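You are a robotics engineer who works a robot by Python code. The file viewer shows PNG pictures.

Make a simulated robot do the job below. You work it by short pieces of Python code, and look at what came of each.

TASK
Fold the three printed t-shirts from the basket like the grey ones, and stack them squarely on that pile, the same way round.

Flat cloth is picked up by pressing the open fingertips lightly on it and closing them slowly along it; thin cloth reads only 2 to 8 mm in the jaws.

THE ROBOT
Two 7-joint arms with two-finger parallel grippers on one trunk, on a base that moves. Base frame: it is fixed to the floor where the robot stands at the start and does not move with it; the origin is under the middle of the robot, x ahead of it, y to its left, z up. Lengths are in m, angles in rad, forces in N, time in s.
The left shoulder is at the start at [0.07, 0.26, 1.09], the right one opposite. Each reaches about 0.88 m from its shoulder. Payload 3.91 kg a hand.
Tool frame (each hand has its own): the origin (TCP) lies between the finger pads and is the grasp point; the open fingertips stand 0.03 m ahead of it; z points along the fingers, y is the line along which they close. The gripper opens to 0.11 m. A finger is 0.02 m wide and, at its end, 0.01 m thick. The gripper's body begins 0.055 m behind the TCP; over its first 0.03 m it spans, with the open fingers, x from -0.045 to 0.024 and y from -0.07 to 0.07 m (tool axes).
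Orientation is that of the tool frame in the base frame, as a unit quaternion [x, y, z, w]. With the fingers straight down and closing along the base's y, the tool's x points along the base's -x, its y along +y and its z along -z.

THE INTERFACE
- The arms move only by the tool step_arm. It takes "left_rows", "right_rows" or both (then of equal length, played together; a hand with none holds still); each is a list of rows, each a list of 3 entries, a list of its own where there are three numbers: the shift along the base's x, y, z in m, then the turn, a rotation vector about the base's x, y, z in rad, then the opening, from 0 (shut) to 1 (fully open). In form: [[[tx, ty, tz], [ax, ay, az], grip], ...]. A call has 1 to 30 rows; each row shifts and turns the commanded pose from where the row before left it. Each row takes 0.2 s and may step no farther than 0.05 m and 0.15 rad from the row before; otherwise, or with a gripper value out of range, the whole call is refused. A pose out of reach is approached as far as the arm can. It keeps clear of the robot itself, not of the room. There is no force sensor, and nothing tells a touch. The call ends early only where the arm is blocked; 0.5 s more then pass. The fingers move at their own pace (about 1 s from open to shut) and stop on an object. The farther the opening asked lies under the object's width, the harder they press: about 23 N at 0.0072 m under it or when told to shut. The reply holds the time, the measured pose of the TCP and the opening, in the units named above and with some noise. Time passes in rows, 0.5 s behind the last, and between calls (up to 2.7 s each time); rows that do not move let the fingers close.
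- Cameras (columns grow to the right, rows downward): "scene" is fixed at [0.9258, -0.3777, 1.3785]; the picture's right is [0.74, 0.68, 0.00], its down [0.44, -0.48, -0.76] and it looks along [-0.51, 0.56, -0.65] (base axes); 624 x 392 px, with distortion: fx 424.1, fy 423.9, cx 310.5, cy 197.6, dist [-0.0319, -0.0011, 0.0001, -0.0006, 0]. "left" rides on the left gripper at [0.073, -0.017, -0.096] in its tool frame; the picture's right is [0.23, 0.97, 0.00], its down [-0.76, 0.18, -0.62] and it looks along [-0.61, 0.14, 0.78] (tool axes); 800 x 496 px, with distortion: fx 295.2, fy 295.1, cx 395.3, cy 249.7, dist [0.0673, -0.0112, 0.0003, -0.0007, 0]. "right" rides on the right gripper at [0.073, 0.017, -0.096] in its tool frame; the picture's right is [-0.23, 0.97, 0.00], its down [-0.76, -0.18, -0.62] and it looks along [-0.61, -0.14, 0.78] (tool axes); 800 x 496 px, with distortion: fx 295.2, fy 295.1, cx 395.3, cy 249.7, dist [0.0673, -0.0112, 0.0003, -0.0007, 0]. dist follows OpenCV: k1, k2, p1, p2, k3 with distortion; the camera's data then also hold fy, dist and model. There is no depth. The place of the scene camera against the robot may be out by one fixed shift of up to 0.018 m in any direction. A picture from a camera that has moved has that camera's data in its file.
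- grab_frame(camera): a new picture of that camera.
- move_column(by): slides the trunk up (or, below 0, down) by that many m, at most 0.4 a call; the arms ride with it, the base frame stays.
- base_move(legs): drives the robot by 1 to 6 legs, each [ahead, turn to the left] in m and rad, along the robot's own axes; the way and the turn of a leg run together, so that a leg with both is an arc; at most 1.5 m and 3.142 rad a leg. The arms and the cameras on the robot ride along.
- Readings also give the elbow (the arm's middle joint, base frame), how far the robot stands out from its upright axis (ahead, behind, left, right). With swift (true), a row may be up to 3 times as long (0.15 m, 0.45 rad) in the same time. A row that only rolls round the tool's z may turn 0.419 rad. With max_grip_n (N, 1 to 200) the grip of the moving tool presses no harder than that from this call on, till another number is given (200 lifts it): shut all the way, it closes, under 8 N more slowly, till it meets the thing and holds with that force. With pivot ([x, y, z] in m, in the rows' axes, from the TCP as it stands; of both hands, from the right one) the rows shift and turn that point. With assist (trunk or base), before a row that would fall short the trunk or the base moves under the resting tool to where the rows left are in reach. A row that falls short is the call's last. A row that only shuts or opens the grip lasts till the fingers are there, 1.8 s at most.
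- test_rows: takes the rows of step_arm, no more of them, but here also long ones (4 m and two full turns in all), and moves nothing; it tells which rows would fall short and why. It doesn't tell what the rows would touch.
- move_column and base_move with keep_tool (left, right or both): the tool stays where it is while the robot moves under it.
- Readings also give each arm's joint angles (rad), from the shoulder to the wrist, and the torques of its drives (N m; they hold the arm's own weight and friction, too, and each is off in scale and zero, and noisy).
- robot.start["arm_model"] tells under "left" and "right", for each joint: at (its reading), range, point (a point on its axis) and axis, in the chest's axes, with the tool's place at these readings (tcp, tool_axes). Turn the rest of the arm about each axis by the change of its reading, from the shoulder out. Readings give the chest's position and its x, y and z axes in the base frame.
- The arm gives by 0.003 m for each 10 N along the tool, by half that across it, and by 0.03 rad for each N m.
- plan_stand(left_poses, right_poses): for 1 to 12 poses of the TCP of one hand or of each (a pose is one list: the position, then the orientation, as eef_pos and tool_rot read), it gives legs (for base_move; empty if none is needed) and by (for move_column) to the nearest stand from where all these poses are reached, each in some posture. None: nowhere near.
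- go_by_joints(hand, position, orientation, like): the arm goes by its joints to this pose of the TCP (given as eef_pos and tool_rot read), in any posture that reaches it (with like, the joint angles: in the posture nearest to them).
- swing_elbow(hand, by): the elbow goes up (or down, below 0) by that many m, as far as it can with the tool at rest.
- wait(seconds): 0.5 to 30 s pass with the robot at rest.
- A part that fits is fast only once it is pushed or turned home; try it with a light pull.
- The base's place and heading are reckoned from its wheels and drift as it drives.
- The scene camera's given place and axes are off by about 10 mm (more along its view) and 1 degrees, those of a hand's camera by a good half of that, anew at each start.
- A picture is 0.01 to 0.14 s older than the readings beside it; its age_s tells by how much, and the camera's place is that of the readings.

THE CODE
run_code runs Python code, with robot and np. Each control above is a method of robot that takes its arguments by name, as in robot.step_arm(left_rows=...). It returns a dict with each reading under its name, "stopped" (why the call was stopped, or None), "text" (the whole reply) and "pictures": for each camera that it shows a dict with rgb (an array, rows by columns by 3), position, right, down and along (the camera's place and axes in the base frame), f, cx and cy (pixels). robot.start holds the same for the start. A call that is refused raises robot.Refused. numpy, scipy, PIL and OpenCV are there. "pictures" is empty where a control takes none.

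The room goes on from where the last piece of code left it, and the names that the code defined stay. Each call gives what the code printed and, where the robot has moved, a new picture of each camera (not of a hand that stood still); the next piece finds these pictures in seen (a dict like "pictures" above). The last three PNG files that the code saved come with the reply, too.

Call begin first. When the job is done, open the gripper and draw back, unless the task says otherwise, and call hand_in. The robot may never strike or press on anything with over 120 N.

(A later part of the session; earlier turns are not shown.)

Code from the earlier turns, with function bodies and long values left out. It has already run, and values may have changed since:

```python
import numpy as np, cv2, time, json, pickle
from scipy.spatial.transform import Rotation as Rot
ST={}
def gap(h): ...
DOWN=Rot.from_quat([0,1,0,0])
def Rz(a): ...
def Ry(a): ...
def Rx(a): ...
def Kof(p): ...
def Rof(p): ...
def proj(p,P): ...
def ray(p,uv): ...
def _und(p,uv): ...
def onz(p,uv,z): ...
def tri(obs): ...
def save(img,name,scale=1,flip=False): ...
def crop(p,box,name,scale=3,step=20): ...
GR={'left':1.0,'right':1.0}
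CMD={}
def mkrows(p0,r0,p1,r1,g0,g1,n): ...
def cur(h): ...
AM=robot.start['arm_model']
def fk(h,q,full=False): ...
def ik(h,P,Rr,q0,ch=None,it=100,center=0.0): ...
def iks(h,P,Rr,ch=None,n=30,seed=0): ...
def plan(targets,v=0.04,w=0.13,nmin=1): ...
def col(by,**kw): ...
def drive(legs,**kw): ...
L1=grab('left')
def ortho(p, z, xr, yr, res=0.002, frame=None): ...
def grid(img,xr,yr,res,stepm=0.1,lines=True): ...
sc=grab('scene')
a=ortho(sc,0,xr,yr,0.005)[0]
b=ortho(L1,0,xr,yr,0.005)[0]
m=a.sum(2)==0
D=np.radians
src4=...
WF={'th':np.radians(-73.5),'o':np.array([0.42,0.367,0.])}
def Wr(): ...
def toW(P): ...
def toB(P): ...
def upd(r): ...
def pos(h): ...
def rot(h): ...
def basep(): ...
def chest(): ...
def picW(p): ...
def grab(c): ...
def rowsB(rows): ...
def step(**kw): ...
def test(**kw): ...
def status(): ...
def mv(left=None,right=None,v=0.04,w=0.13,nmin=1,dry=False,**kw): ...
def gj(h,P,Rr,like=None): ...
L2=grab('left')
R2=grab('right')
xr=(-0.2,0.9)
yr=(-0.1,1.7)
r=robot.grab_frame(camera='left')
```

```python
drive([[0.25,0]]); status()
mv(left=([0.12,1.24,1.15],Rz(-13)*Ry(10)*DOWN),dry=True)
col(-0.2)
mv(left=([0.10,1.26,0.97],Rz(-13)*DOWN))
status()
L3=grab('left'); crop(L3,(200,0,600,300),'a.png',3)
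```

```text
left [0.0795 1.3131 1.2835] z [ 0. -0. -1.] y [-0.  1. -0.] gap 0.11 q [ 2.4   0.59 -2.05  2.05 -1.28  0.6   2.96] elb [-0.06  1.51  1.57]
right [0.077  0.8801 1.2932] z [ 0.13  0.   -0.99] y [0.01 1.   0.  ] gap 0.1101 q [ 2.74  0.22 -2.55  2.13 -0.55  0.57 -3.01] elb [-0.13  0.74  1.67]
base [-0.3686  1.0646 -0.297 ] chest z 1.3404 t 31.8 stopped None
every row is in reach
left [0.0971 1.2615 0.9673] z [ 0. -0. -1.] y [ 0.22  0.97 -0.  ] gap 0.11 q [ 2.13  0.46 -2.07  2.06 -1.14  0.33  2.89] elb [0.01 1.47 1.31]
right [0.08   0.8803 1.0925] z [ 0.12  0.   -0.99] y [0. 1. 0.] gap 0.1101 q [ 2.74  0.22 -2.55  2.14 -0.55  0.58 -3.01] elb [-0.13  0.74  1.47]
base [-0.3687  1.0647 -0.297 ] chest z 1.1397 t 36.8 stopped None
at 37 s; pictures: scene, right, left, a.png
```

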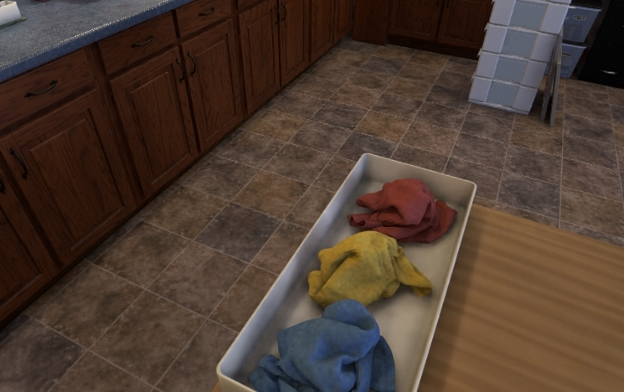

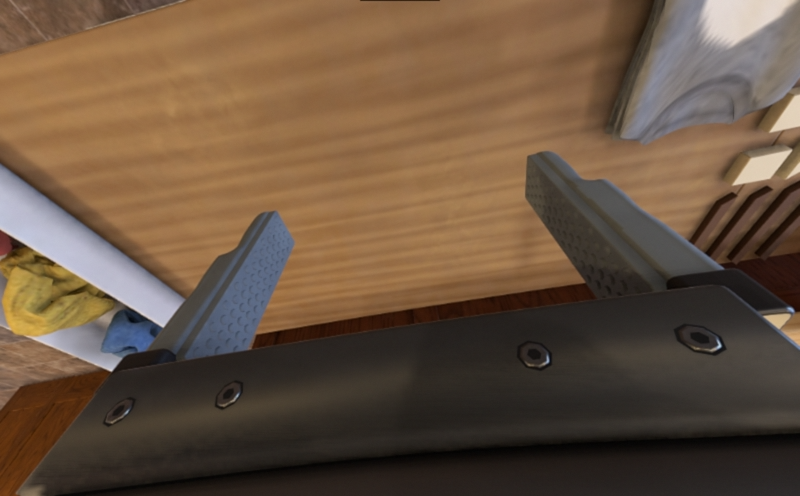

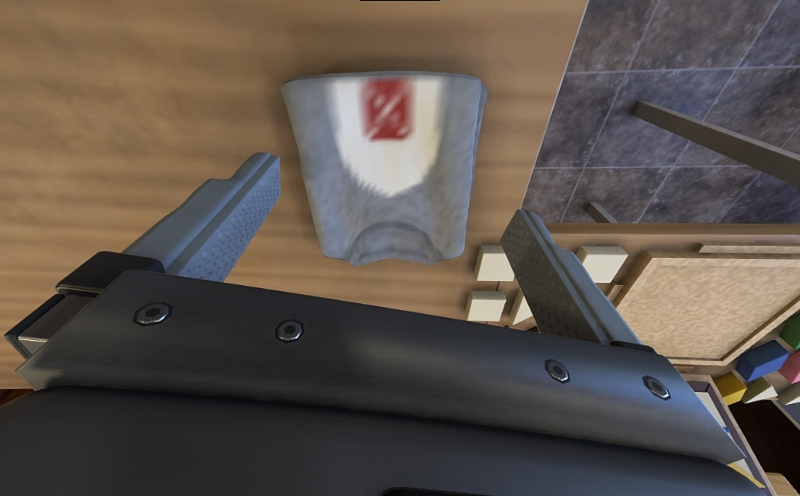

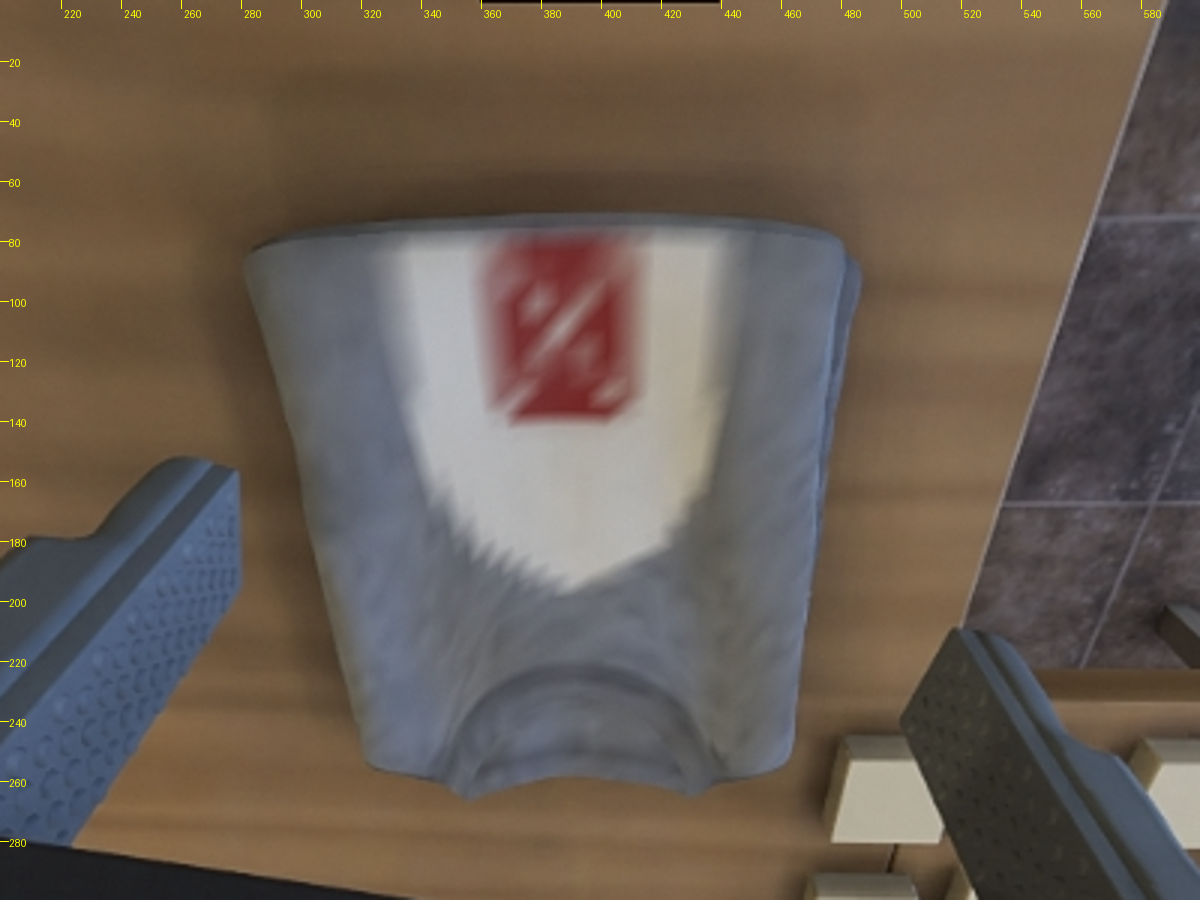

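```python
mv(left=([0.06,1.26,0.83],Rz(-13)*Ry(-25)*DOWN),dry=True)
mv(left=([0.04,1.26,0.83],Rz(-13)*Ry(-20)*DOWN))
status()
L4=grab('left'); save(L4['rgb'][0:320,150:650],'a.png',2.4,True)
```

```text
left hand would fall short: row 2, 3, 4 (row 2: joint 5, 7 at its end (1 is at the shoulder); short by 0.011 m and 0.035 rad; the last pose is in reach with the trunk moved by -0.05 m; with assist the robot looks for a place from which the rows are in reach)
  off left [0.0375 0.0016 0.0839] 0.213
left [0.0775 1.2616 0.9139] z [ 0.13 -0.03 -0.99] y [ 0.23  0.97 -0.  ] gap 0.11 q [ 1.74  0.57 -1.67  2.24 -1.46 -0.02  3.01] elb [0.03 1.5  1.2 ]
right [0.0802 0.8803 1.0924] z [ 0.12  0.   -0.99] y [0. 1. 0.] gap 0.1101 q [ 2.74  0.22 -2.55  2.14 -0.55  0.57 -3.01] elb [-0.13  0.74  1.47]
base [-0.3687  1.0647 -0.297 ] chest z 1.1414 t 38.5 stopped None
at 38 s; pictures: scene, left, a.png
```

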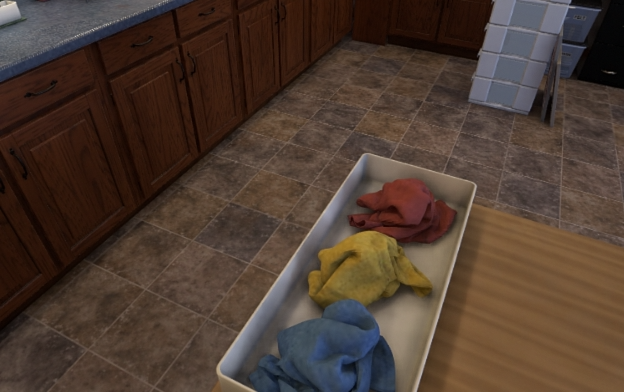

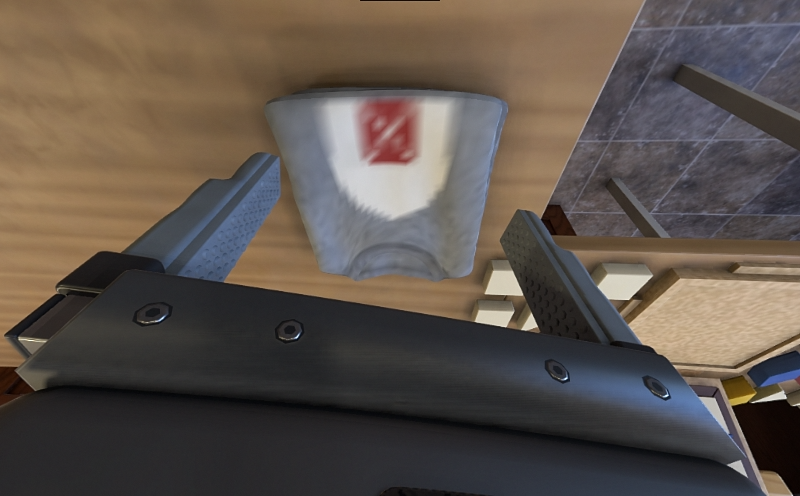

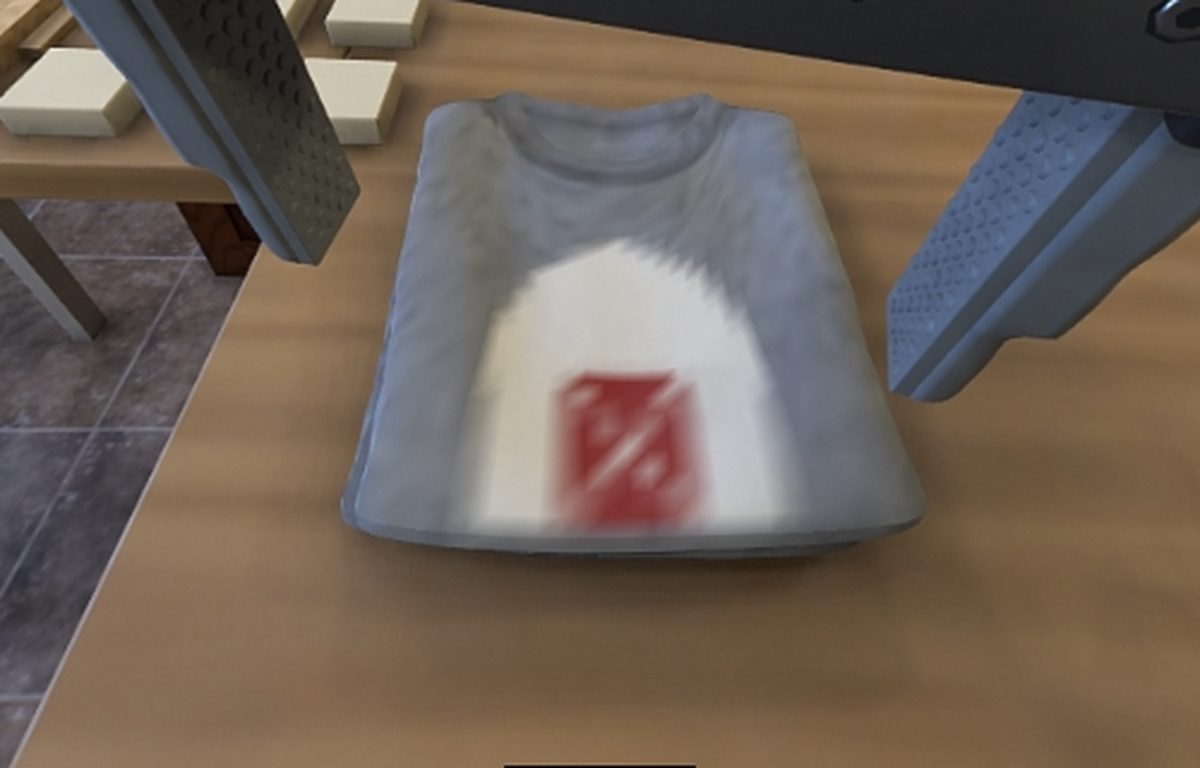

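```python
def fastfk_setup():
    global FKD
    FKD={}
    for h in AM:
        m=AM[h]; a=np.array(m['axis']); a/=np.linalg.norm(a,axis=1,keepdims=True)
        K=np.array([[[0,-v[2],v[1]],[v[2],0,-v[0]],[-v[1],v[0],0]] for v in a])
        FKD[h]=(a,np.array(m['point']),np.array(m['at']),K,K@K,np.array(m['tcp']),np.array(m['tool_axes']).T,np.array(m['range']))
fastfk_setup()
def bfk(h,Q):
    a,p,at,K,K2,tcp,TA,rg=FKD[h]; N=len(Q); R=np.tile(np.eye(3),(N,1,1)); t=np.zeros((N,3)); pts=np.zeros((N,7,3)); ax=np.zeros((N,7,3))
    for i in range(7):
        pts[:,i]=R@p[i]+t; ax[:,i]=R@a[i]; d=Q[:,i]-at[i]
        Ri=np.eye(3)+np.sin(d)[:,None,None]*K[i]+(1-np.cos(d))[:,None,None]*K2[i]
        t=np.einsum('nij,nj->ni',R,p[i]-Ri@p[i])+t; R=R@Ri
    return R@tcp+t,R@TA,pts,ax
def bik(h,Pl,Rl,Q0,it=50,cen=0.0):
    rg=FKD[h][7]; Q=Q0.copy(); mid=rg.mean(1); half=(rg[:,1]-rg[:,0])/2
    for k in range(it):
        P,O,pts,ax=bfk(h,Q)
        e=np.c_[Pl-P,0.3*Rot.from_matrix(Rl@O.transpose(0,2,1)).as_rotvec()]
        J=np.concatenate([np.cross(ax,P[:,None]-pts),0.3*ax],2).transpose(0,2,1)
        Jp=J.transpose(0,2,1)@np.linalg.inv(J@J.transpose(0,2,1)+3e-4*np.eye(6))
        dq=np.einsum('nij,nj->ni',Jp,e)
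        if cen and k<it-8:
            g=-(np.exp(-(rg[:,1]-Q)/0.2)-np.exp(-(Q-rg[:,0])/0.2))*cen
            dq+=g-np.einsum('nij,nj->ni',Jp@J,g)
        dq*=np.minimum(1,0.4/(np.abs(dq).max(1)+1e-9))[:,None]; Q=np.clip(Q+dq,rg[:,0],rg[:,1])
    P,O,pts,ax=bfk(h,Q)
    e=np.linalg.norm(np.c_[Pl-P,0.3*Rot.from_matrix(Rl@O.transpose(0,2,1)).as_rotvec()],axis=1)
    return Q,e,np.minimum(Q-rg[:,0],rg[:,1]-Q).min(1),pts
def best(h,Pl,Rr,n=24,all=False):
    rg=FKD[h][7]; Q0=rg[:,0]+np.random.default_rng(1).random((n,7))*(rg[:,1]-rg[:,0])
    Q,e,m,pts=bik(h,np.array(Pl),Rr.as_matrix(),Q0,60,0.4); m[e>2e-3]=-1
    if all: return Q,m,pts
    i=m.argmax(); return m[i],Q[i],pts[i,3]
for cz in (0.8,0.9,1.0,1.1,1.2):
  print('chest',cz)
  for x in (0.4,0.52,0.64):
    print(' x',x,[round(best('left',[x,0.15,0.76-cz],Rz(y)*DOWN)[0],2) for y in (0,-45,-90,-135,180,135,90,45)])
```

```text
chest 0.8
 x 0.4 [np.float64(0.07), np.float64(0.35), np.float64(0.35), np.float64(0.35), np.float64(0.35), np.float64(0.35), np.float64(0.35), np.float64(0.35)]
 x 0.52 [np.float64(0.1), np.float64(0.36), np.float64(0.37), np.float64(0.37), np.float64(0.37), np.float64(0.37), np.float64(0.37), np.float64(0.36)]
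 x 0.64 [np.float64(0.13), np.float64(0.11), np.float64(0.11), np.float64(0.11), np.float64(0.11), np.float64(0.11), np.float64(0.11), np.float64(0.01)]
chest 0.9
 x 0.4 [np.float64(0.15), np.float64(0.25), np.float64(0.25), np.float64(0.25), np.float64(0.25), np.float64(0.25), np.float64(0.25), np.float64(0.25)]
 x 0.52 [np.float64(0.01), np.float64(0.4), np.float64(0.4), np.float64(0.4), np.float64(0.4), np.float64(0.4), np.float64(0.4), np.float64(0.4)]
 x 0.64 [np.float64(0.27), np.float64(0.28), np.float64(0.28), np.float64(0.28), np.float64(0.28), np.float64(0.28), np.float64(0.28), np.float64(0.17)]
chest 1.0
 x 0.4 [np.float64(0.15), np.float64(0.25), np.float64(0.25), np.float64(0.25), np.float64(0.25), np.float64(0.25), np.float64(0.25), np.float64(0.25)]
 x 0.52 [np.float64(0.01), np.float64(0.4), np.float64(0.41), np.float64(0.41), np.float64(0.41), np.float64(0.41), np.float64(0.41), np.float64(0.41)]
 x 0.64 [np.float64(0.29), np.float64(0.34), np.float64(0.34), np.float64(0.34), np.float64(0.34), np.float64(0.35), np.float64(0.35), np.float64(0.22)]
chest 1.1
 x 0.4 [np.float64(0.07), np.float64(0.35), np.float64(0.35), np.float64(0.35), np.float64(0.35), np.float64(0.35), np.float64(0.35), np.float64(0.35)]
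 x 0.52 [np.float64(0.09), np.float64(0.41), np.float64(0.41), np.float64(0.41), np.float64(0.41), np.float64(0.41), np.float64(0.41), np.float64(0.42)]
 x 0.64 [np.float64(0.32), np.float64(0.37), np.float64(0.37), np.float64(0.37), np.float64(0.37), np.float64(0.37), np.float64(0.37), np.float64(0.2)]
chest 1.2
 x 0.4 [np.float64(-1.0), np.float64(0.4), np.float64(0.41), np.float64(0.41), np.float64(0.41), np.float64(0.41), np.float64(0.41), np.float64(0.41)]
 x 0.52 [np.float64(0.25), np.float64(0.42), np.float64(0.43), np.float64(0.43), np.float64(0.43), np.float64(0.43), np.float64(0.43), np.float64(0.36)]
 x 0.64 [np.float64(0.37), np.float64(0.4), np.float64(0.4), np.float64(0.4), np.float64(0.4), np.float64(0.4), np.float64(0.42), np.float64(0.32)]
at 38 s; pictures: none, as the robot has not moved
```

```python
def O(yaw,tilt=0,roll=0): return Rz(yaw)*Ry(-tilt)*Rx(roll)*DOWN
mv(left=([0.15,1.38,1.05],O(-60)))
mv(right=([0.17,0.95,0.95],O(100,0)),dry=True)
mv(right=([0.17,0.95,0.95],O(100,0)))
mv(right=([0.19,1.08,0.80],O(103,25)),dry=True)
status()
```

```text
right hand would fall short: row 1, 2, 3, 4, 5, 6, 7, 8, 9, 10, 11, 12, 13, 14 (row 1: joint 3, 7 at its end (1 is at the shoulder); short by 0.013 m and 0.122 rad; another posture of the arm reaches the last pose; with assist the robot looks for a place from which the rows are in reach)
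  off right [-0.0913 -0.0678  0.1419] 1.754
right hand would fall short: row 1, 2, 3, 4, 5, 6, 7, 8, 9, 10, 11, 12, 13, 14, 15 (row 1: joint 3, 7 at its end (1 is at the shoulder); short by 0.021 m and 0.105 rad; another posture of the arm reaches the last pose; with assist the robot looks for a place from which the rows are in reach)
left [0.1499 1.3811 1.0502] z [ 0. -0. -1.] y [ 0.87  0.5  -0.  ] gap 0.11 q [ 2.3   0.63 -2.18  1.78 -1.32  0.53  1.56] elb [-0.04  1.53  1.34]
right [0.0787 0.8822 1.0919] z [ 0.12  0.   -0.99] y [0. 1. 0.] gap 0.1101 q [ 2.74  0.22 -2.55  2.14 -0.55  0.58 -3.01] elb [-0.13  0.74  1.47]
base [-0.3687  1.0647 -0.297 ] chest z 1.1406 t 41.4 stopped None
at 41 s; pictures: scene, left
```

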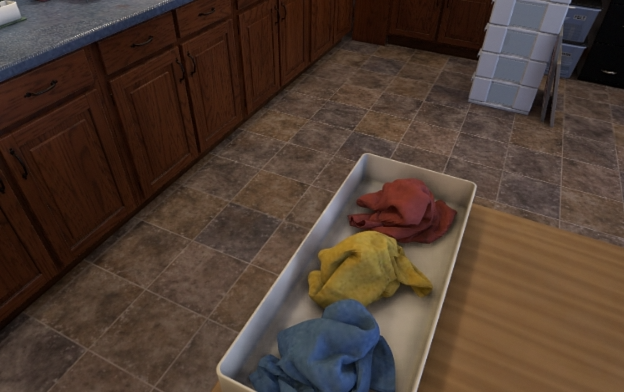

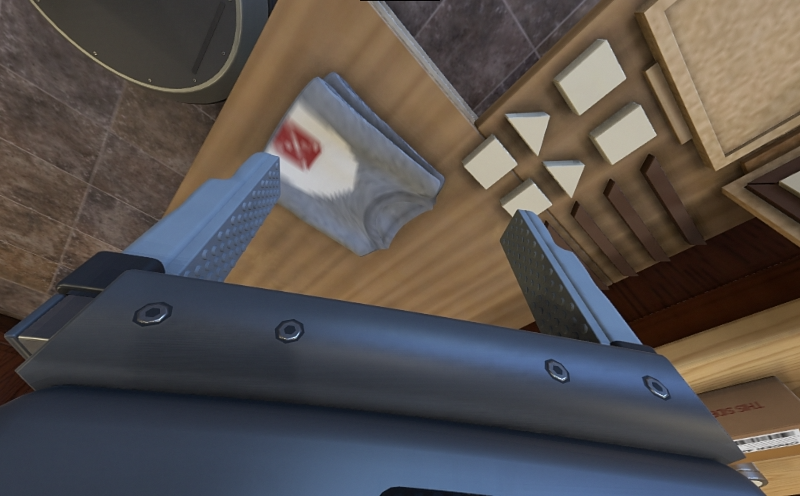

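```python
mv(right=([0.12,0.85,1.05],O(-80,0)))
mv(right=([0.14,0.87,1.0],O(-170,0)))
mv(right=([0.17,0.92,0.95],O(100,0)))
status()
mv(right=([0.19,1.08,0.80],O(103,25)),dry=True)
mv(right=([0.19,1.08,0.80],O(103,10)),dry=True)
```

```text
left [0.1503 1.3809 1.0501] z [ 0.  0. -1.] y [0.87 0.5  0.  ] gap 0.11 q [ 2.3   0.63 -2.18  1.78 -1.32  0.53  1.56] elb [-0.05  1.53  1.34]
right [0.17   0.9206 0.9518] z [-0.  0. -1.] y [-0.99 -0.17  0.  ] gap 0.1101 q [ 2.    0.29 -2.01  1.7  -1.21  0.37  1.21] elb [0.04 0.72 1.28]
base [-0.3687  1.0647 -0.297 ] chest z 1.1403 t 50.3 stopped None
every row is in reach
every row is in reach
at 50 s; pictures: scene, right
```

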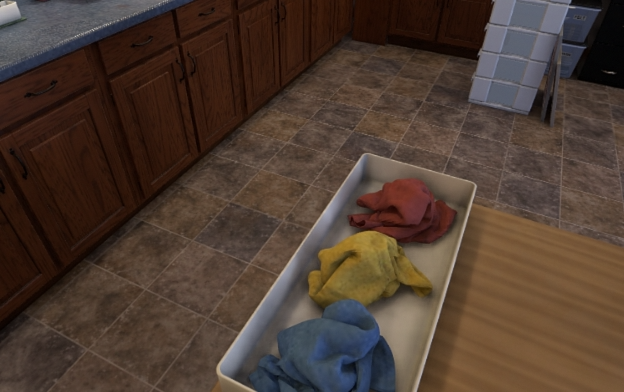

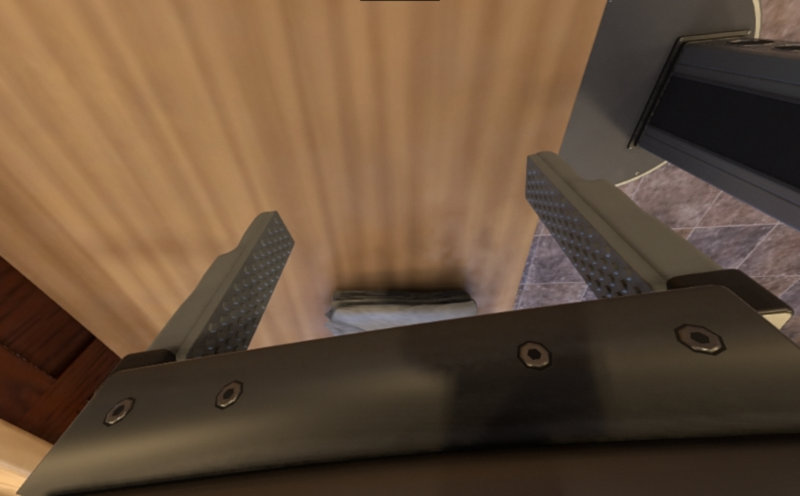

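```python
mv(right=([0.19,1.11,0.81],O(100,30)))
status()
R4=grab('right'); save(R4['rgb'][60:360,100:700],'a.png',2.2,True)
```

```text
left [0.1501 1.3811 1.0501] z [ 0. -0. -1.] y [ 0.87  0.5  -0.  ] gap 0.11 q [ 2.3   0.63 -2.18  1.78 -1.32  0.53  1.56] elb [-0.05  1.53  1.34]
right [0.19   1.112  0.8116] z [-0.09  0.49 -0.87] y [-0.98 -0.18 -0.  ] gap 0.1101 q [ 1.54  0.11 -1.9   1.31 -0.78  0.31  1.12] elb [0.08 0.79 1.12]
base [-0.3686  1.0646 -0.297 ] chest z 1.1396 t 52.0 stopped None
at 52 s; pictures: scene, right, a.png
```

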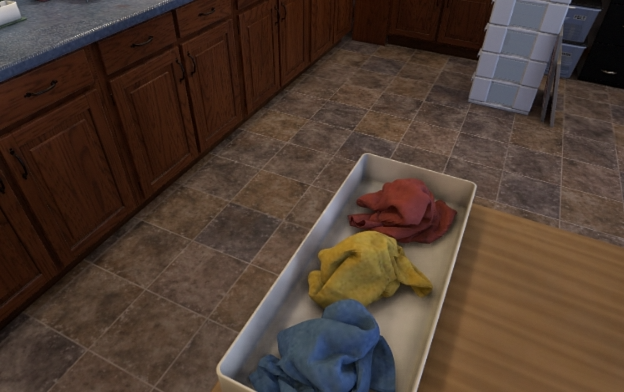

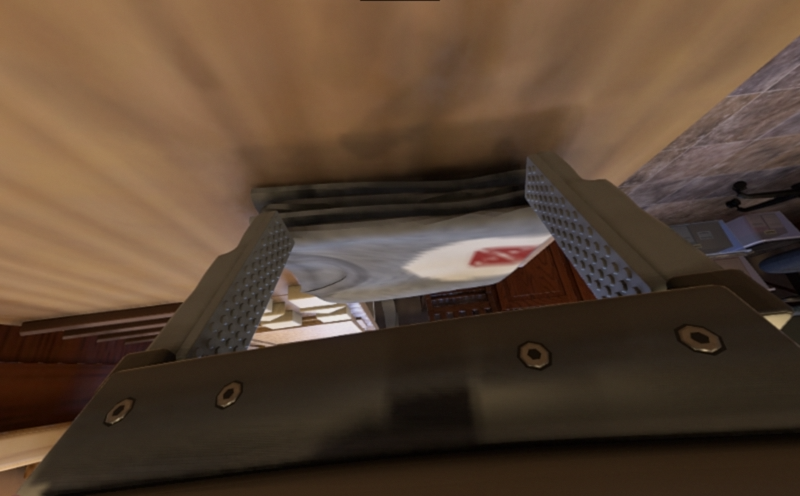

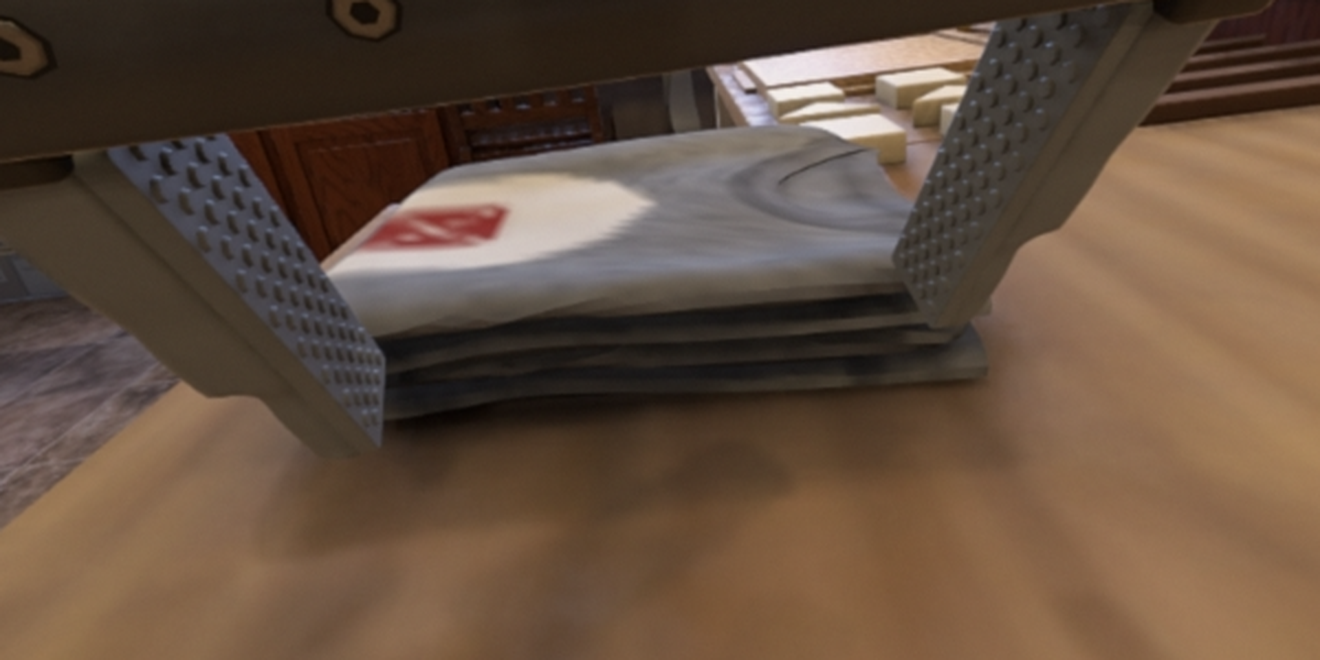

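```python
mv(right=([0.15,1.10,0.80],O(100,35)))
R5=grab('right'); 
def enh(img,g=0.55): return (255*(img/255.)**g).astype(np.uint8)
save(enh(R5['rgb'][100:340,200:620]),'a.png',3,True)
mv(right=([0.22,1.10,0.80],O(100,35)))
R6=grab('right'); save(enh(R6['rgb'][100:340,200:620]),'b.png',3,True)
mv(right=([0.17,0.92,0.97],O(100,0)))
mv(left=([0.34,1.28,0.93],O(-150,-10)),dry=True)
```

```text
every row is in reach
at 56 s; pictures: scene, right, a.png, b.png
```

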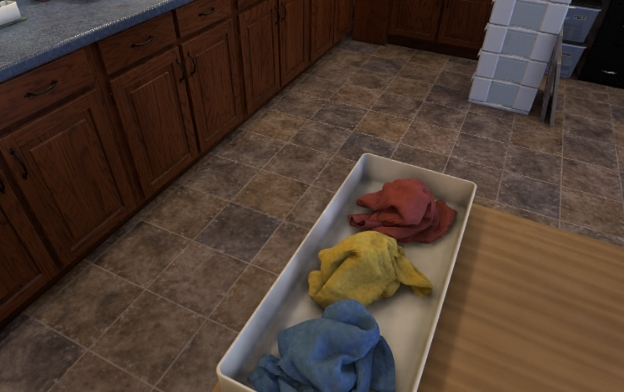

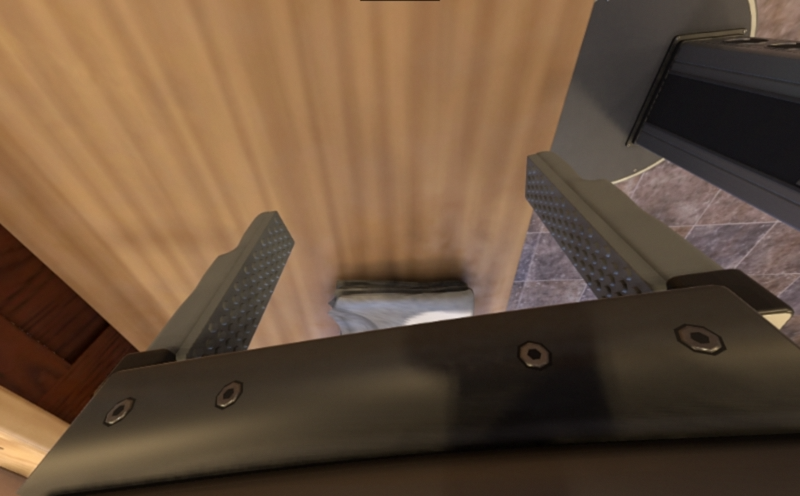

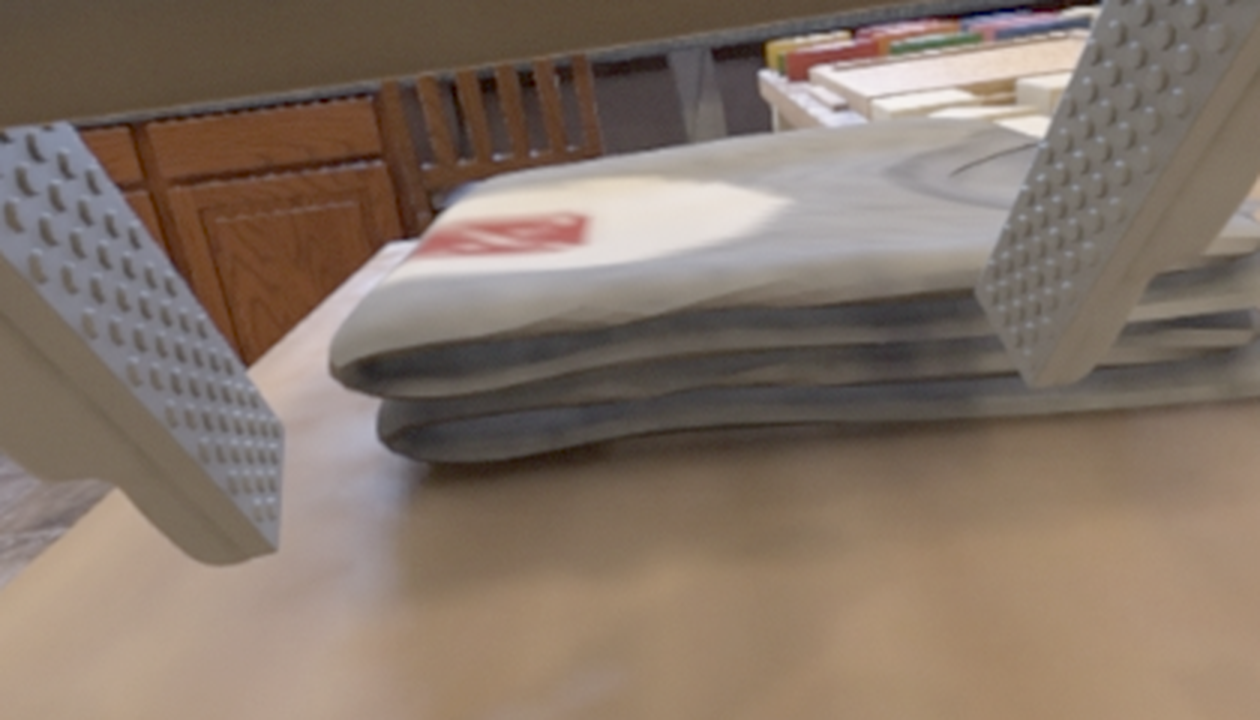

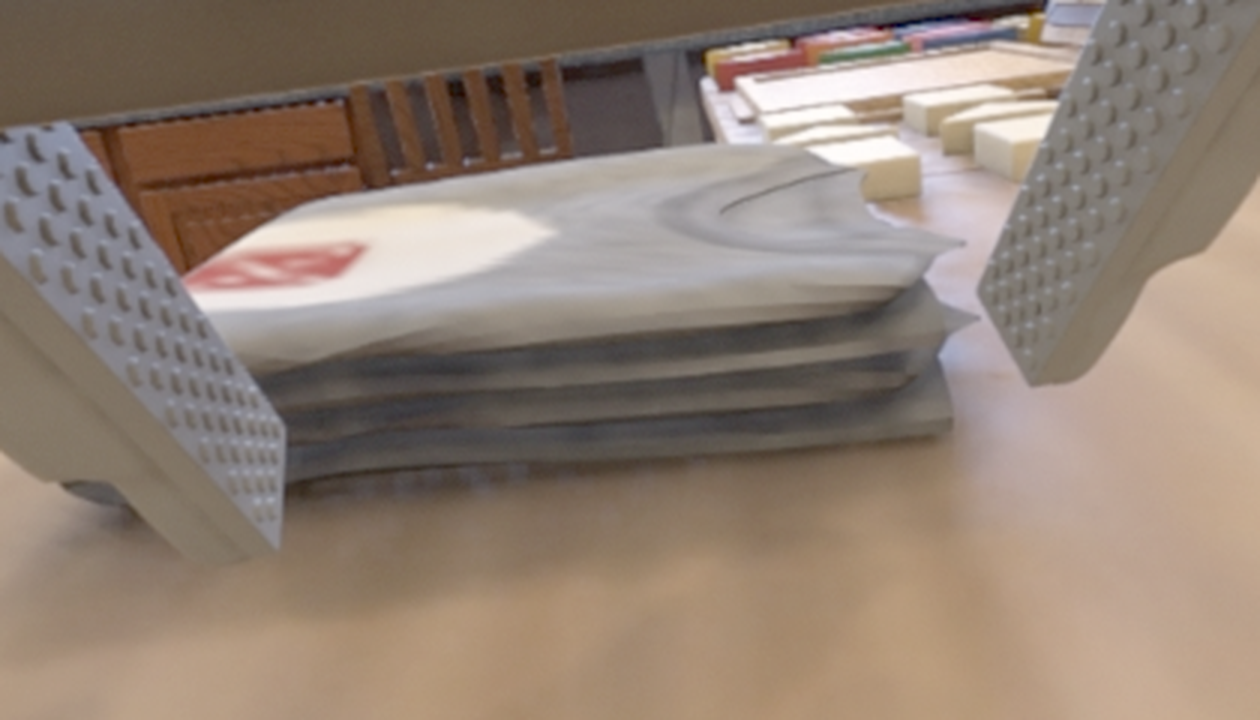

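```python
mv(right=([0.17,0.88,0.785],O(90,0)))
def probe(h,z0,z1,dz=0.002,lim=0.003):
    p=cur(h)[0].copy(); r=cur(h)[1]; out=[]
    for z in np.arange(z0,z1,-dz):
        p[2]=z; mv(**{h:(p.copy(),r)}); e=pos(h)[2]-z
        print(round(z,4),round(e,4),np.round(ST[h+'_joint torques'],1))
        if e>lim: break
probe('right',0.774,0.745)
mv(right=([0.17,0.88,0.80],O(90,0)))
```

```text
0.774 0.0035 [23.1 -0.6  5.1 -1.1 -0.1 -0.  -0. ]
at 59 s; pictures: scene, right
```

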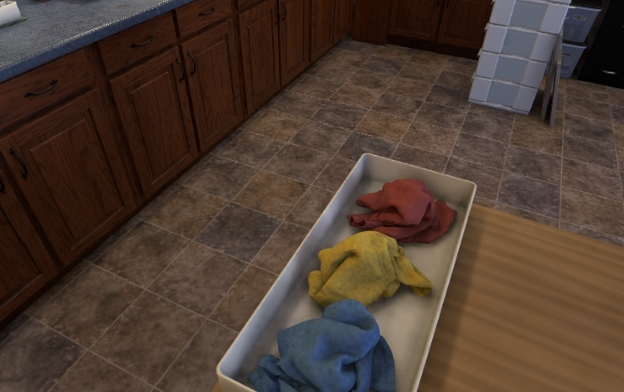

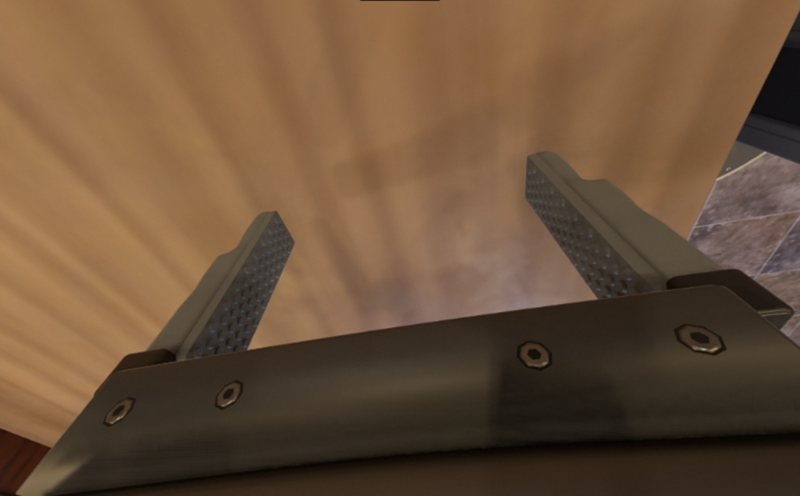

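```python
print(pos('right'))
def probe(h,z0,z1,dz=0.002,lim=0.003):
    p=cur(h)[0].copy(); r=cur(h)[1]; e0=None
    for z in np.arange(z0,z1,-dz):
        p[2]=z; mv(**{h:(p.copy(),r)}); e=pos(h)[2]-z
        if e0 is None: e0=e
        print(round(z,4),round(pos(h)[2],4),round(e,4),np.round(ST[h+'_joint torques'],1))
        if e-e0>lim: break
probe('right',0.78,0.745)
mv(right=([0.17,0.88,0.80],O(90,0)))
print(pos('right'))
```

```text
[0.17   0.8788 0.8014]
0.78 0.7813 0.0013 [24.  -0.6  5.5 -1.2 -0.2 -0.   0. ]
0.778 0.78 0.002 [23.2 -1.6  5.3 -1.4 -0.  -0.   0. ]
0.776 0.7792 0.0032 [23.3 -1.5  5.3 -1.6 -0.1 -0.  -0. ]
0.774 0.7769 0.0029 [23.2 -1.7  5.3 -1.6 -0.1 -0.  -0. ]
0.772 0.7751 0.0031 [23.4 -1.4  5.3 -1.2 -0.1  0.   0. ]
0.77 0.7727 0.0027 [23.4 -1.6  5.3 -1.5 -0.  -0.1 -0. ]
0.768 0.7709 0.0029 [23.1 -1.2  5.1 -1.7 -0.1 -0.  -0. ]
0.766 0.7697 0.0037 [22.  -1.8  5.  -1.7  0.   0.1 -0. ]
0.764 0.7697 0.0057 [19.9 -2.1  4.1 -1.2  0.2  0.   0. ]
[0.1705 0.88   0.8017]
at 65 s; pictures: scene
```

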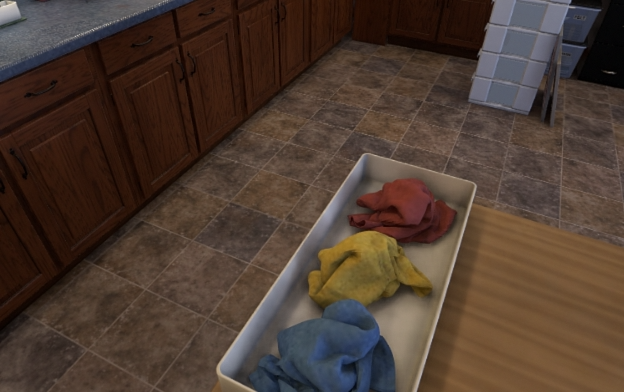

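```python
ZT=0.74
CAL={'left':[],'right':[]}
mv(right=([0.15,0.75,1.0],O(90,0)))
for p,y,t in [([0.15,1.36,1.0],-60,0),([0.10,1.30,1.05],-25,0),([0.12,1.28,0.95],-25,0),([0.2,1.38,1.0],-100,0),([0.25,1.40,1.05],-140,-10),([0.26,1.33,1.0],-180,-10),([0.22,1.25,1.0],-225,-10),([0.18,1.2,1.02],-270,-5),([0.12,1.2,1.0],-300,0),([0.2,1.25,0.93],-250,0)]:
    mv(left=(p,O(y,t))); upd(robot.wait(seconds=0.6)); CAL['left'].append(grab('left'))
status()
mv(left=([0.18,1.4,1.05],O(-180,0)));mv(left=([0.12,1.55,1.1],O(-90,0)))
for p,y,t in [([0.15,1.08,1.0],90,0),([0.12,1.15,1.02],60,0),([0.18,1.15,0.93],90,0),([0.2,1.15,1.0],130,0),([0.18,1.18,1.0],180,0),([0.15,1.2,1.0],225,0),([0.12,1.2,1.0],270,0),([0.1,1.15,1.0],310,0),([0.1,1.1,1.0],220,0),([0.15,1.0,1.05],130,10)]:
    mv(right=(p,O(y,t))); upd(robot.wait(seconds=0.6)); CAL['right'].append(grab('right'))
mv(right=([0.15,0.8,1.0],O(90,0)))
status()
for h in CAL:
    ims=[cv2.resize(p['rgb'],(400,248)) for p in CAL[h]]+[np.zeros((248,400,3),np.uint8)]*2
    save(np.vstack([np.hstack(ims[i:i+4]) for i in (0,4,8)]),h+'.png')
```

```text
left [0.1973 1.2515 0.9287] z [-0.01 -0.   -1.  ] y [-0.94 -0.34  0.01] gap 0.11 q [ 2.02  0.31 -2.2   1.62 -1.07  0.41 -1.52] elb [0.04 1.42 1.28]
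right [0.1501 0.7491 1.0021] z [ 0.  0. -1.] y [-1. -0.  0.] gap 0.1101 q [ 2.19  0.66 -2.14  1.82 -1.3   0.42  1.07] elb [-0.03  0.6   1.31]
base [-0.3687  1.0647 -0.297 ] chest z 1.1374 t 91.0 stopped None
  off right [-0.003   0.001  -0.0078] 0.108
  off right [ 0.0148 -0.0265 -0.0068] 0.853
  off right [ 0.0448 -0.0465 -0.0066] 1.641
left [0.118  1.5533 1.0989] z [ 0. -0. -1.] y [ 1.   -0.01  0.  ] gap 0.11 q [ 2.58  0.8  -2.54  1.58 -1.43  0.62  0.49] elb [-0.13  1.58  1.36]
right [0.1514 0.7977 1.0008] z [-0.  0. -1.] y [-1.  0.  0.] gap 0.1101 q [ 2.15  0.57 -2.07  1.83 -1.29  0.43  1.19] elb [-0.01  0.62  1.31]
base [-0.3687  1.0647 -0.297 ] chest z 1.1387 t 124.9 stopped None
at 125 s; pictures: scene, right, left, left.png, right.png
```

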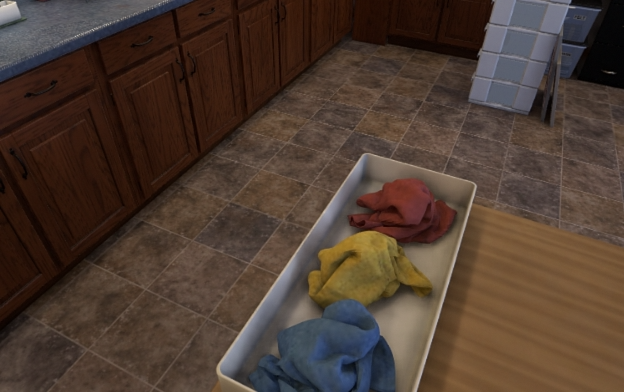

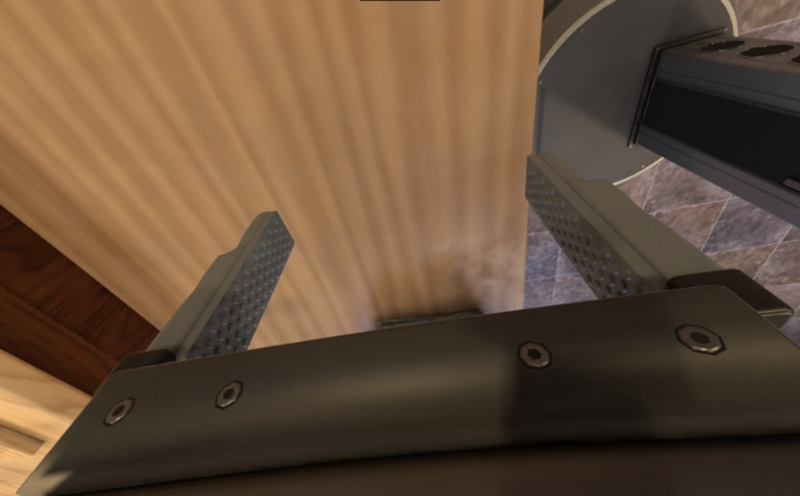

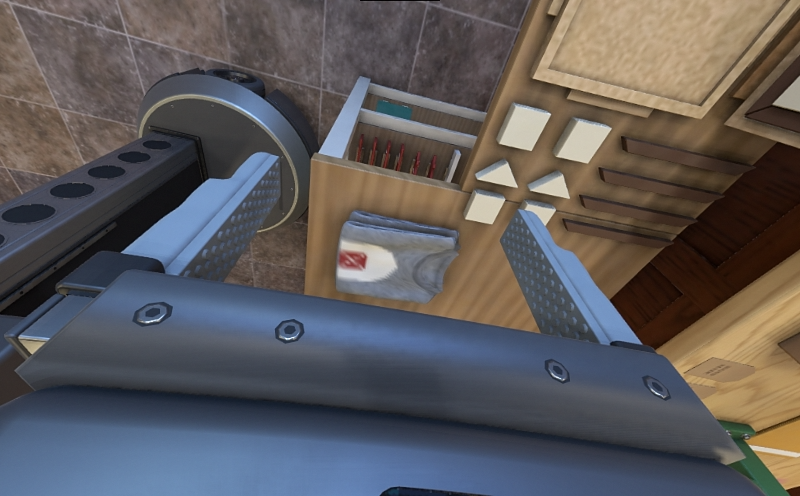

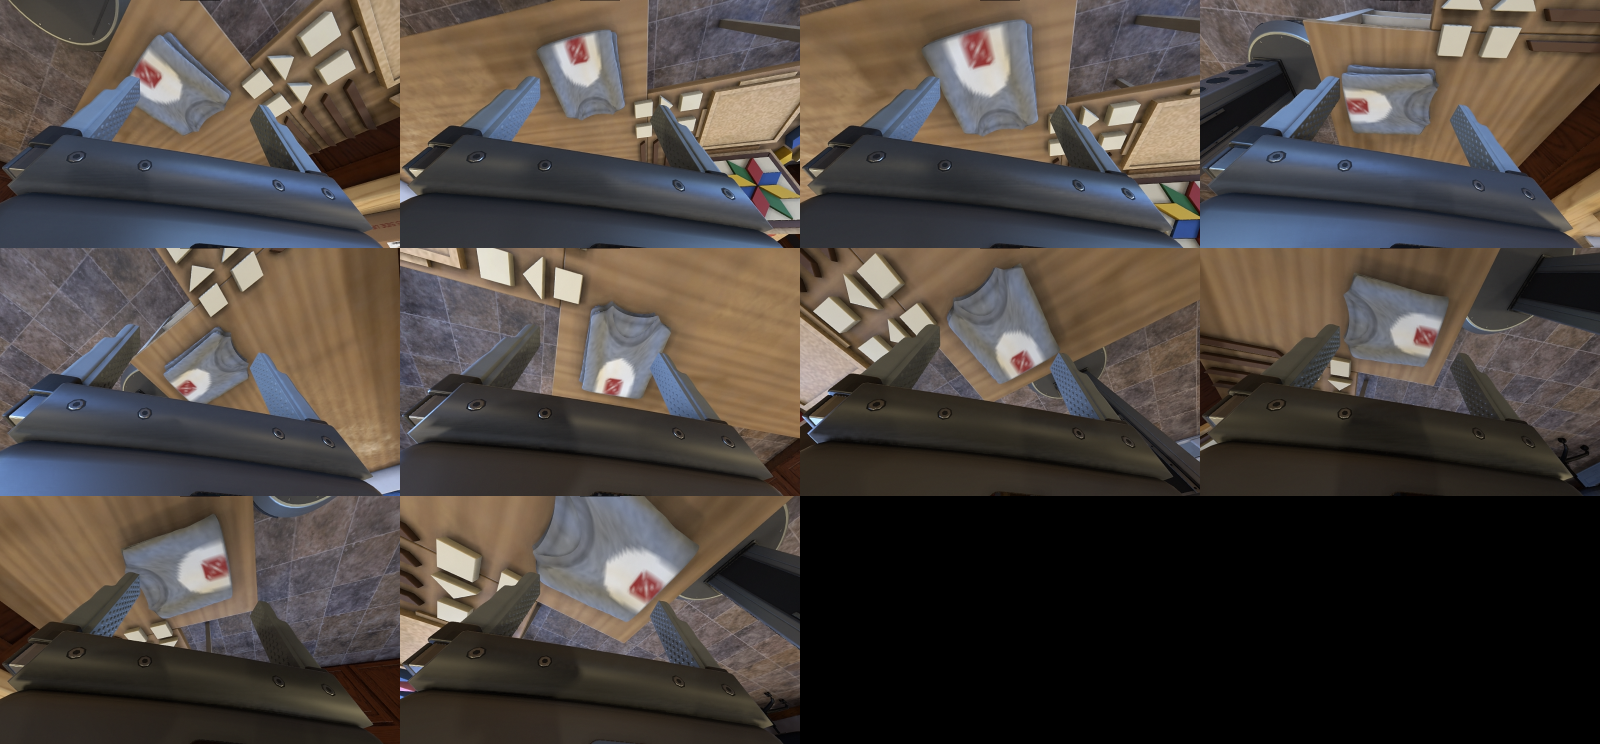

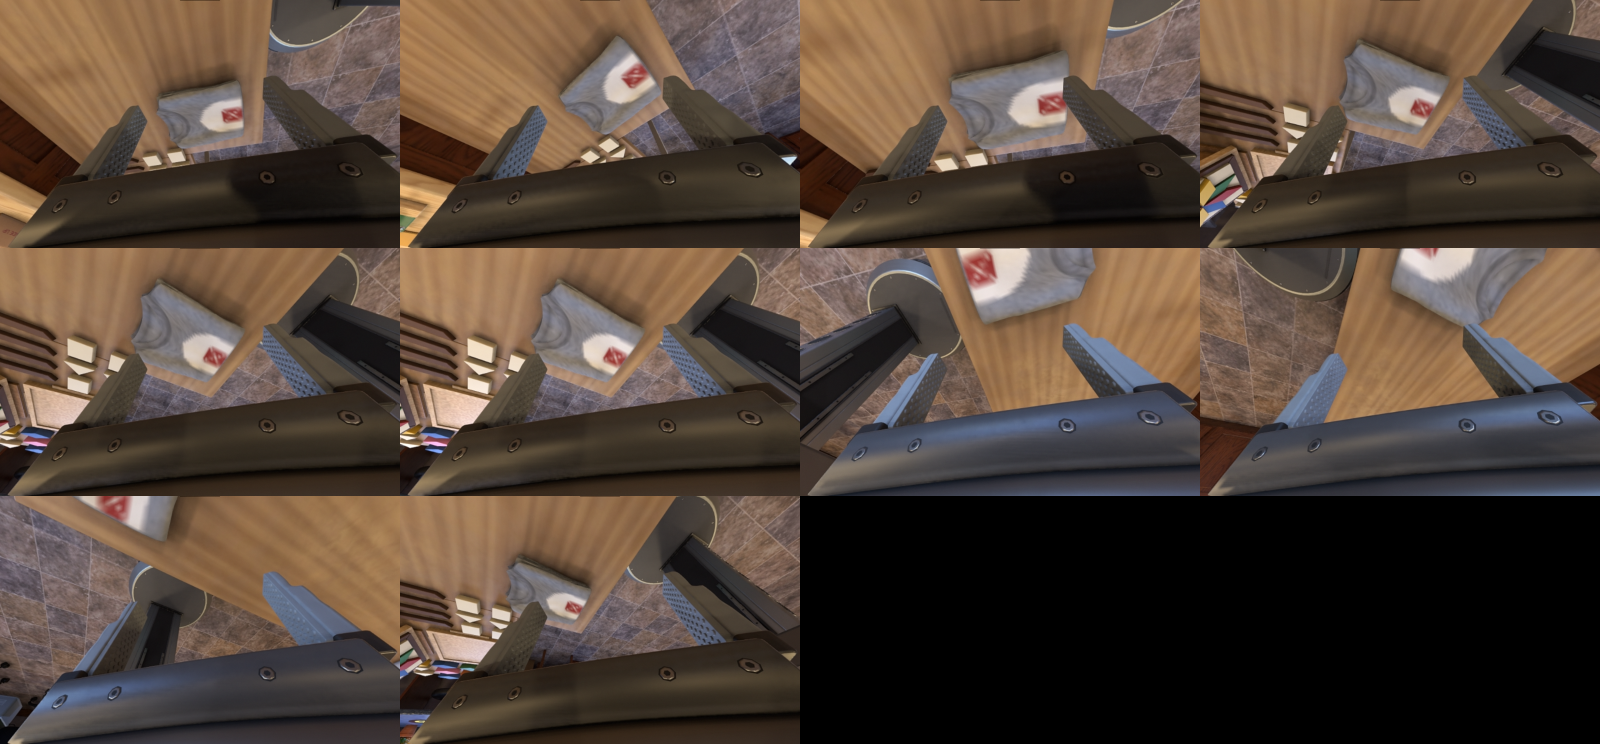

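```python
from scipy.optimize import least_squares
def gmask(h,gapv=0.11):
    m=np.full((496,800),255,np.uint8)
    if h=='left':
        polys=[[(0,330),(55,280),(95,248),(128,250),(205,176),(228,176),(255,148),(284,153),(284,200),(228,278),(535,320),(497,240),(518,205),(538,210),(578,252),(640,338),(660,346),(750,460),(800,496),(0,496)],[(355,0),(445,0),(445,4),(355,4)]]
    else:
        polys=[[(800,305),(745,266),(718,268),(610,178),(584,177),(550,148),(522,154),(522,198),(590,295),(258,342),(298,242),(277,207),(255,212),(215,255),(150,348),(118,354),(15,490),(0,496),(800,496)],[(355,0),(445,0),(445,4),(355,4)]]
    for p in polys: cv2.fillPoly(m,[np.array(p,np.int32)],0)
    return cv2.erode(m,np.ones((5,5),np.uint8))
GM={h:gmask(h) for h in('left','right')}
sift=cv2.SIFT_create(contrastThreshold=0.015)
views=CAL['left']+CAL['right']
F=[]
for p in views:
    c=p['position']; xr=(c[0]-0.55,c[0]+0.55); yr=(c[1]-0.55,c[1]+0.55)
    img,uv=ortho(p,0.76,xr,yr,0.0012)
    m=cv2.remap(GM[p['cam']],uv[...,0],uv[...,1],cv2.INTER_NEAREST,borderValue=0); m=cv2.erode(m,np.ones((13,13),np.uint8))
    k,d=sift.detectAndCompute(cv2.cvtColor(img,cv2.COLOR_RGB2GRAY),m)
    pt=np.array([x.pt for x in k],np.float32)
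    px=np.stack([cv2.remap(uv[...,i],pt[:,0:1],pt[:,1:2],cv2.INTER_LINEAR).ravel() for i in(0,1)],1)
    F.append((px,d,np.array([x.angle for x in k])))
bf=cv2.BFMatcher(); M=[]
def raydist(o1,d1,o2,d2):
    n=np.cross(d1,d2); nn=np.linalg.norm(n,axis=1); b=o2-o1
    t1=np.einsum('ij,ij->i',np.cross(b,d2),n)/nn**2; t2=np.einsum('ij,ij->i',np.cross(b,d1),n)/nn**2
    return np.einsum('ij,ij->i',n,np.broadcast_to(b,n.shape))/nn,t1,t2
for i in range(len(views)):
  for j in range(i+1,len(views)):
    if np.linalg.norm(views[i]['position']-views[j]['position'])<0.04: continue
    mm=[a for a,b in bf.knnMatch(F[i][1],F[j][1],k=2) if a.distance<0.75*b.distance and abs((F[i][2][a.queryIdx]-F[j][2][a.trainIdx]+180)%360-180)<20]
    if len(mm)<3: continue
    a=F[i][0][[x.queryIdx for x in mm]]; b=F[j][0][[x.trainIdx for x in mm]]
    d1=ray(views[i],a);d2=ray(views[j],b); e,t1,t2=raydist(views[i]['position'],d1,views[j]['position'],d2)
    z=views[i]['position'][2]+d1[:,2]*t1
    ok=(np.abs(e)/(t1+t2)<0.03)&(t1>0.1)&(z>-0.2)&(z<0.95)
    for k in np.where(ok)[0]: M.append((i,j,a[k],b[k],z[k]))
print(len(M))
I=np.array([m[0] for m in M]);J=np.array([m[1] for m in M])
def camdirs(idx,k):
    out=np.zeros((len(M),3))
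    for n,m in enumerate(M): out[n]=np.r_[_und(views[idx[n]],m[k][None].astype(float))[0],1]
    return out/np.linalg.norm(out,axis=1,keepdims=True)
DA=camdirs(I,2);DB=camdirs(J,3)
RS=np.array([Rof(p).T for p in views]);PS=np.array([p['position'] for p in views]);HI=np.array([p['cam']=='right' for p in views]).astype(int)
def res(x,ret=False):
    c=x[:12].reshape(2,6); pv=x[12:].reshape(-1,6)
    R=Rot.from_rotvec(pv[:,3:]).as_matrix()@RS@Rot.from_rotvec(c[HI,3:]).as_matrix(); P=PS+np.einsum('nij,nj->ni',RS,c[HI,:3])+pv[:,:3]
    d1=np.einsum('nij,nj->ni',R[I],DA);d2=np.einsum('nij,nj->ni',R[J],DB)
    e,t1,t2=raydist(P[I],d1,P[J],d2); z=P[I][:,2]+d1[:,2]*t1
    r=e/np.hypot(t1,t2)*295
    if ret: return r,z
    return np.r_[r,c[:,:3].ravel()/0.006,c[:,3:].ravel()/0.01,pv[:,:3].ravel()/0.0006,pv[:,3:].ravel()/0.002]
x0=np.zeros(12+6*len(views)); print(np.median(np.abs(res(x0,True)[0])))
sol=least_squares(res,x0,loss='soft_l1',x_scale=0.005,max_nfev=40)
r,z=res(sol.x,True); print(np.median(np.abs(r)),sol.x[:12].reshape(2,6))
print(np.histogram(z[z>0.7],bins=np.arange(0.7,0.83,0.005)))
print(np.median(z[z<0.1]))
```

```text
17419
1.4196869951583377
0.08386133222151831 [[-0.0001  0.0027  0.0012 -0.0027 -0.0121 -0.0033]
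 [-0.0009  0.0017  0.0061 -0.003  -0.0033  0.004 ]]
(array([   6,    2,    3,    6,    8,   10,   24,  129,  170,   90,  481,  124,   89,  322, 1706, 3442,  269,   42,   39,   10,    3,    7,    4,    5,    2]), array([0.7  , 0.705, 0.71 , 0.715, 0.72 , 0.725, 0.73 , 0.735, 0.74 , 0.745, 0.75 , 0.755, 0.76 , 0.765, 0.77 , 0.775, 0.78 , 0.785, 0.79 , 0.795, 0.8  ,
       0.805, 0.81 , 0.815, 0.82 , 0.825]))
-0.0024669631208578124
at 125 s; pictures: none, as the robot has not moved
```

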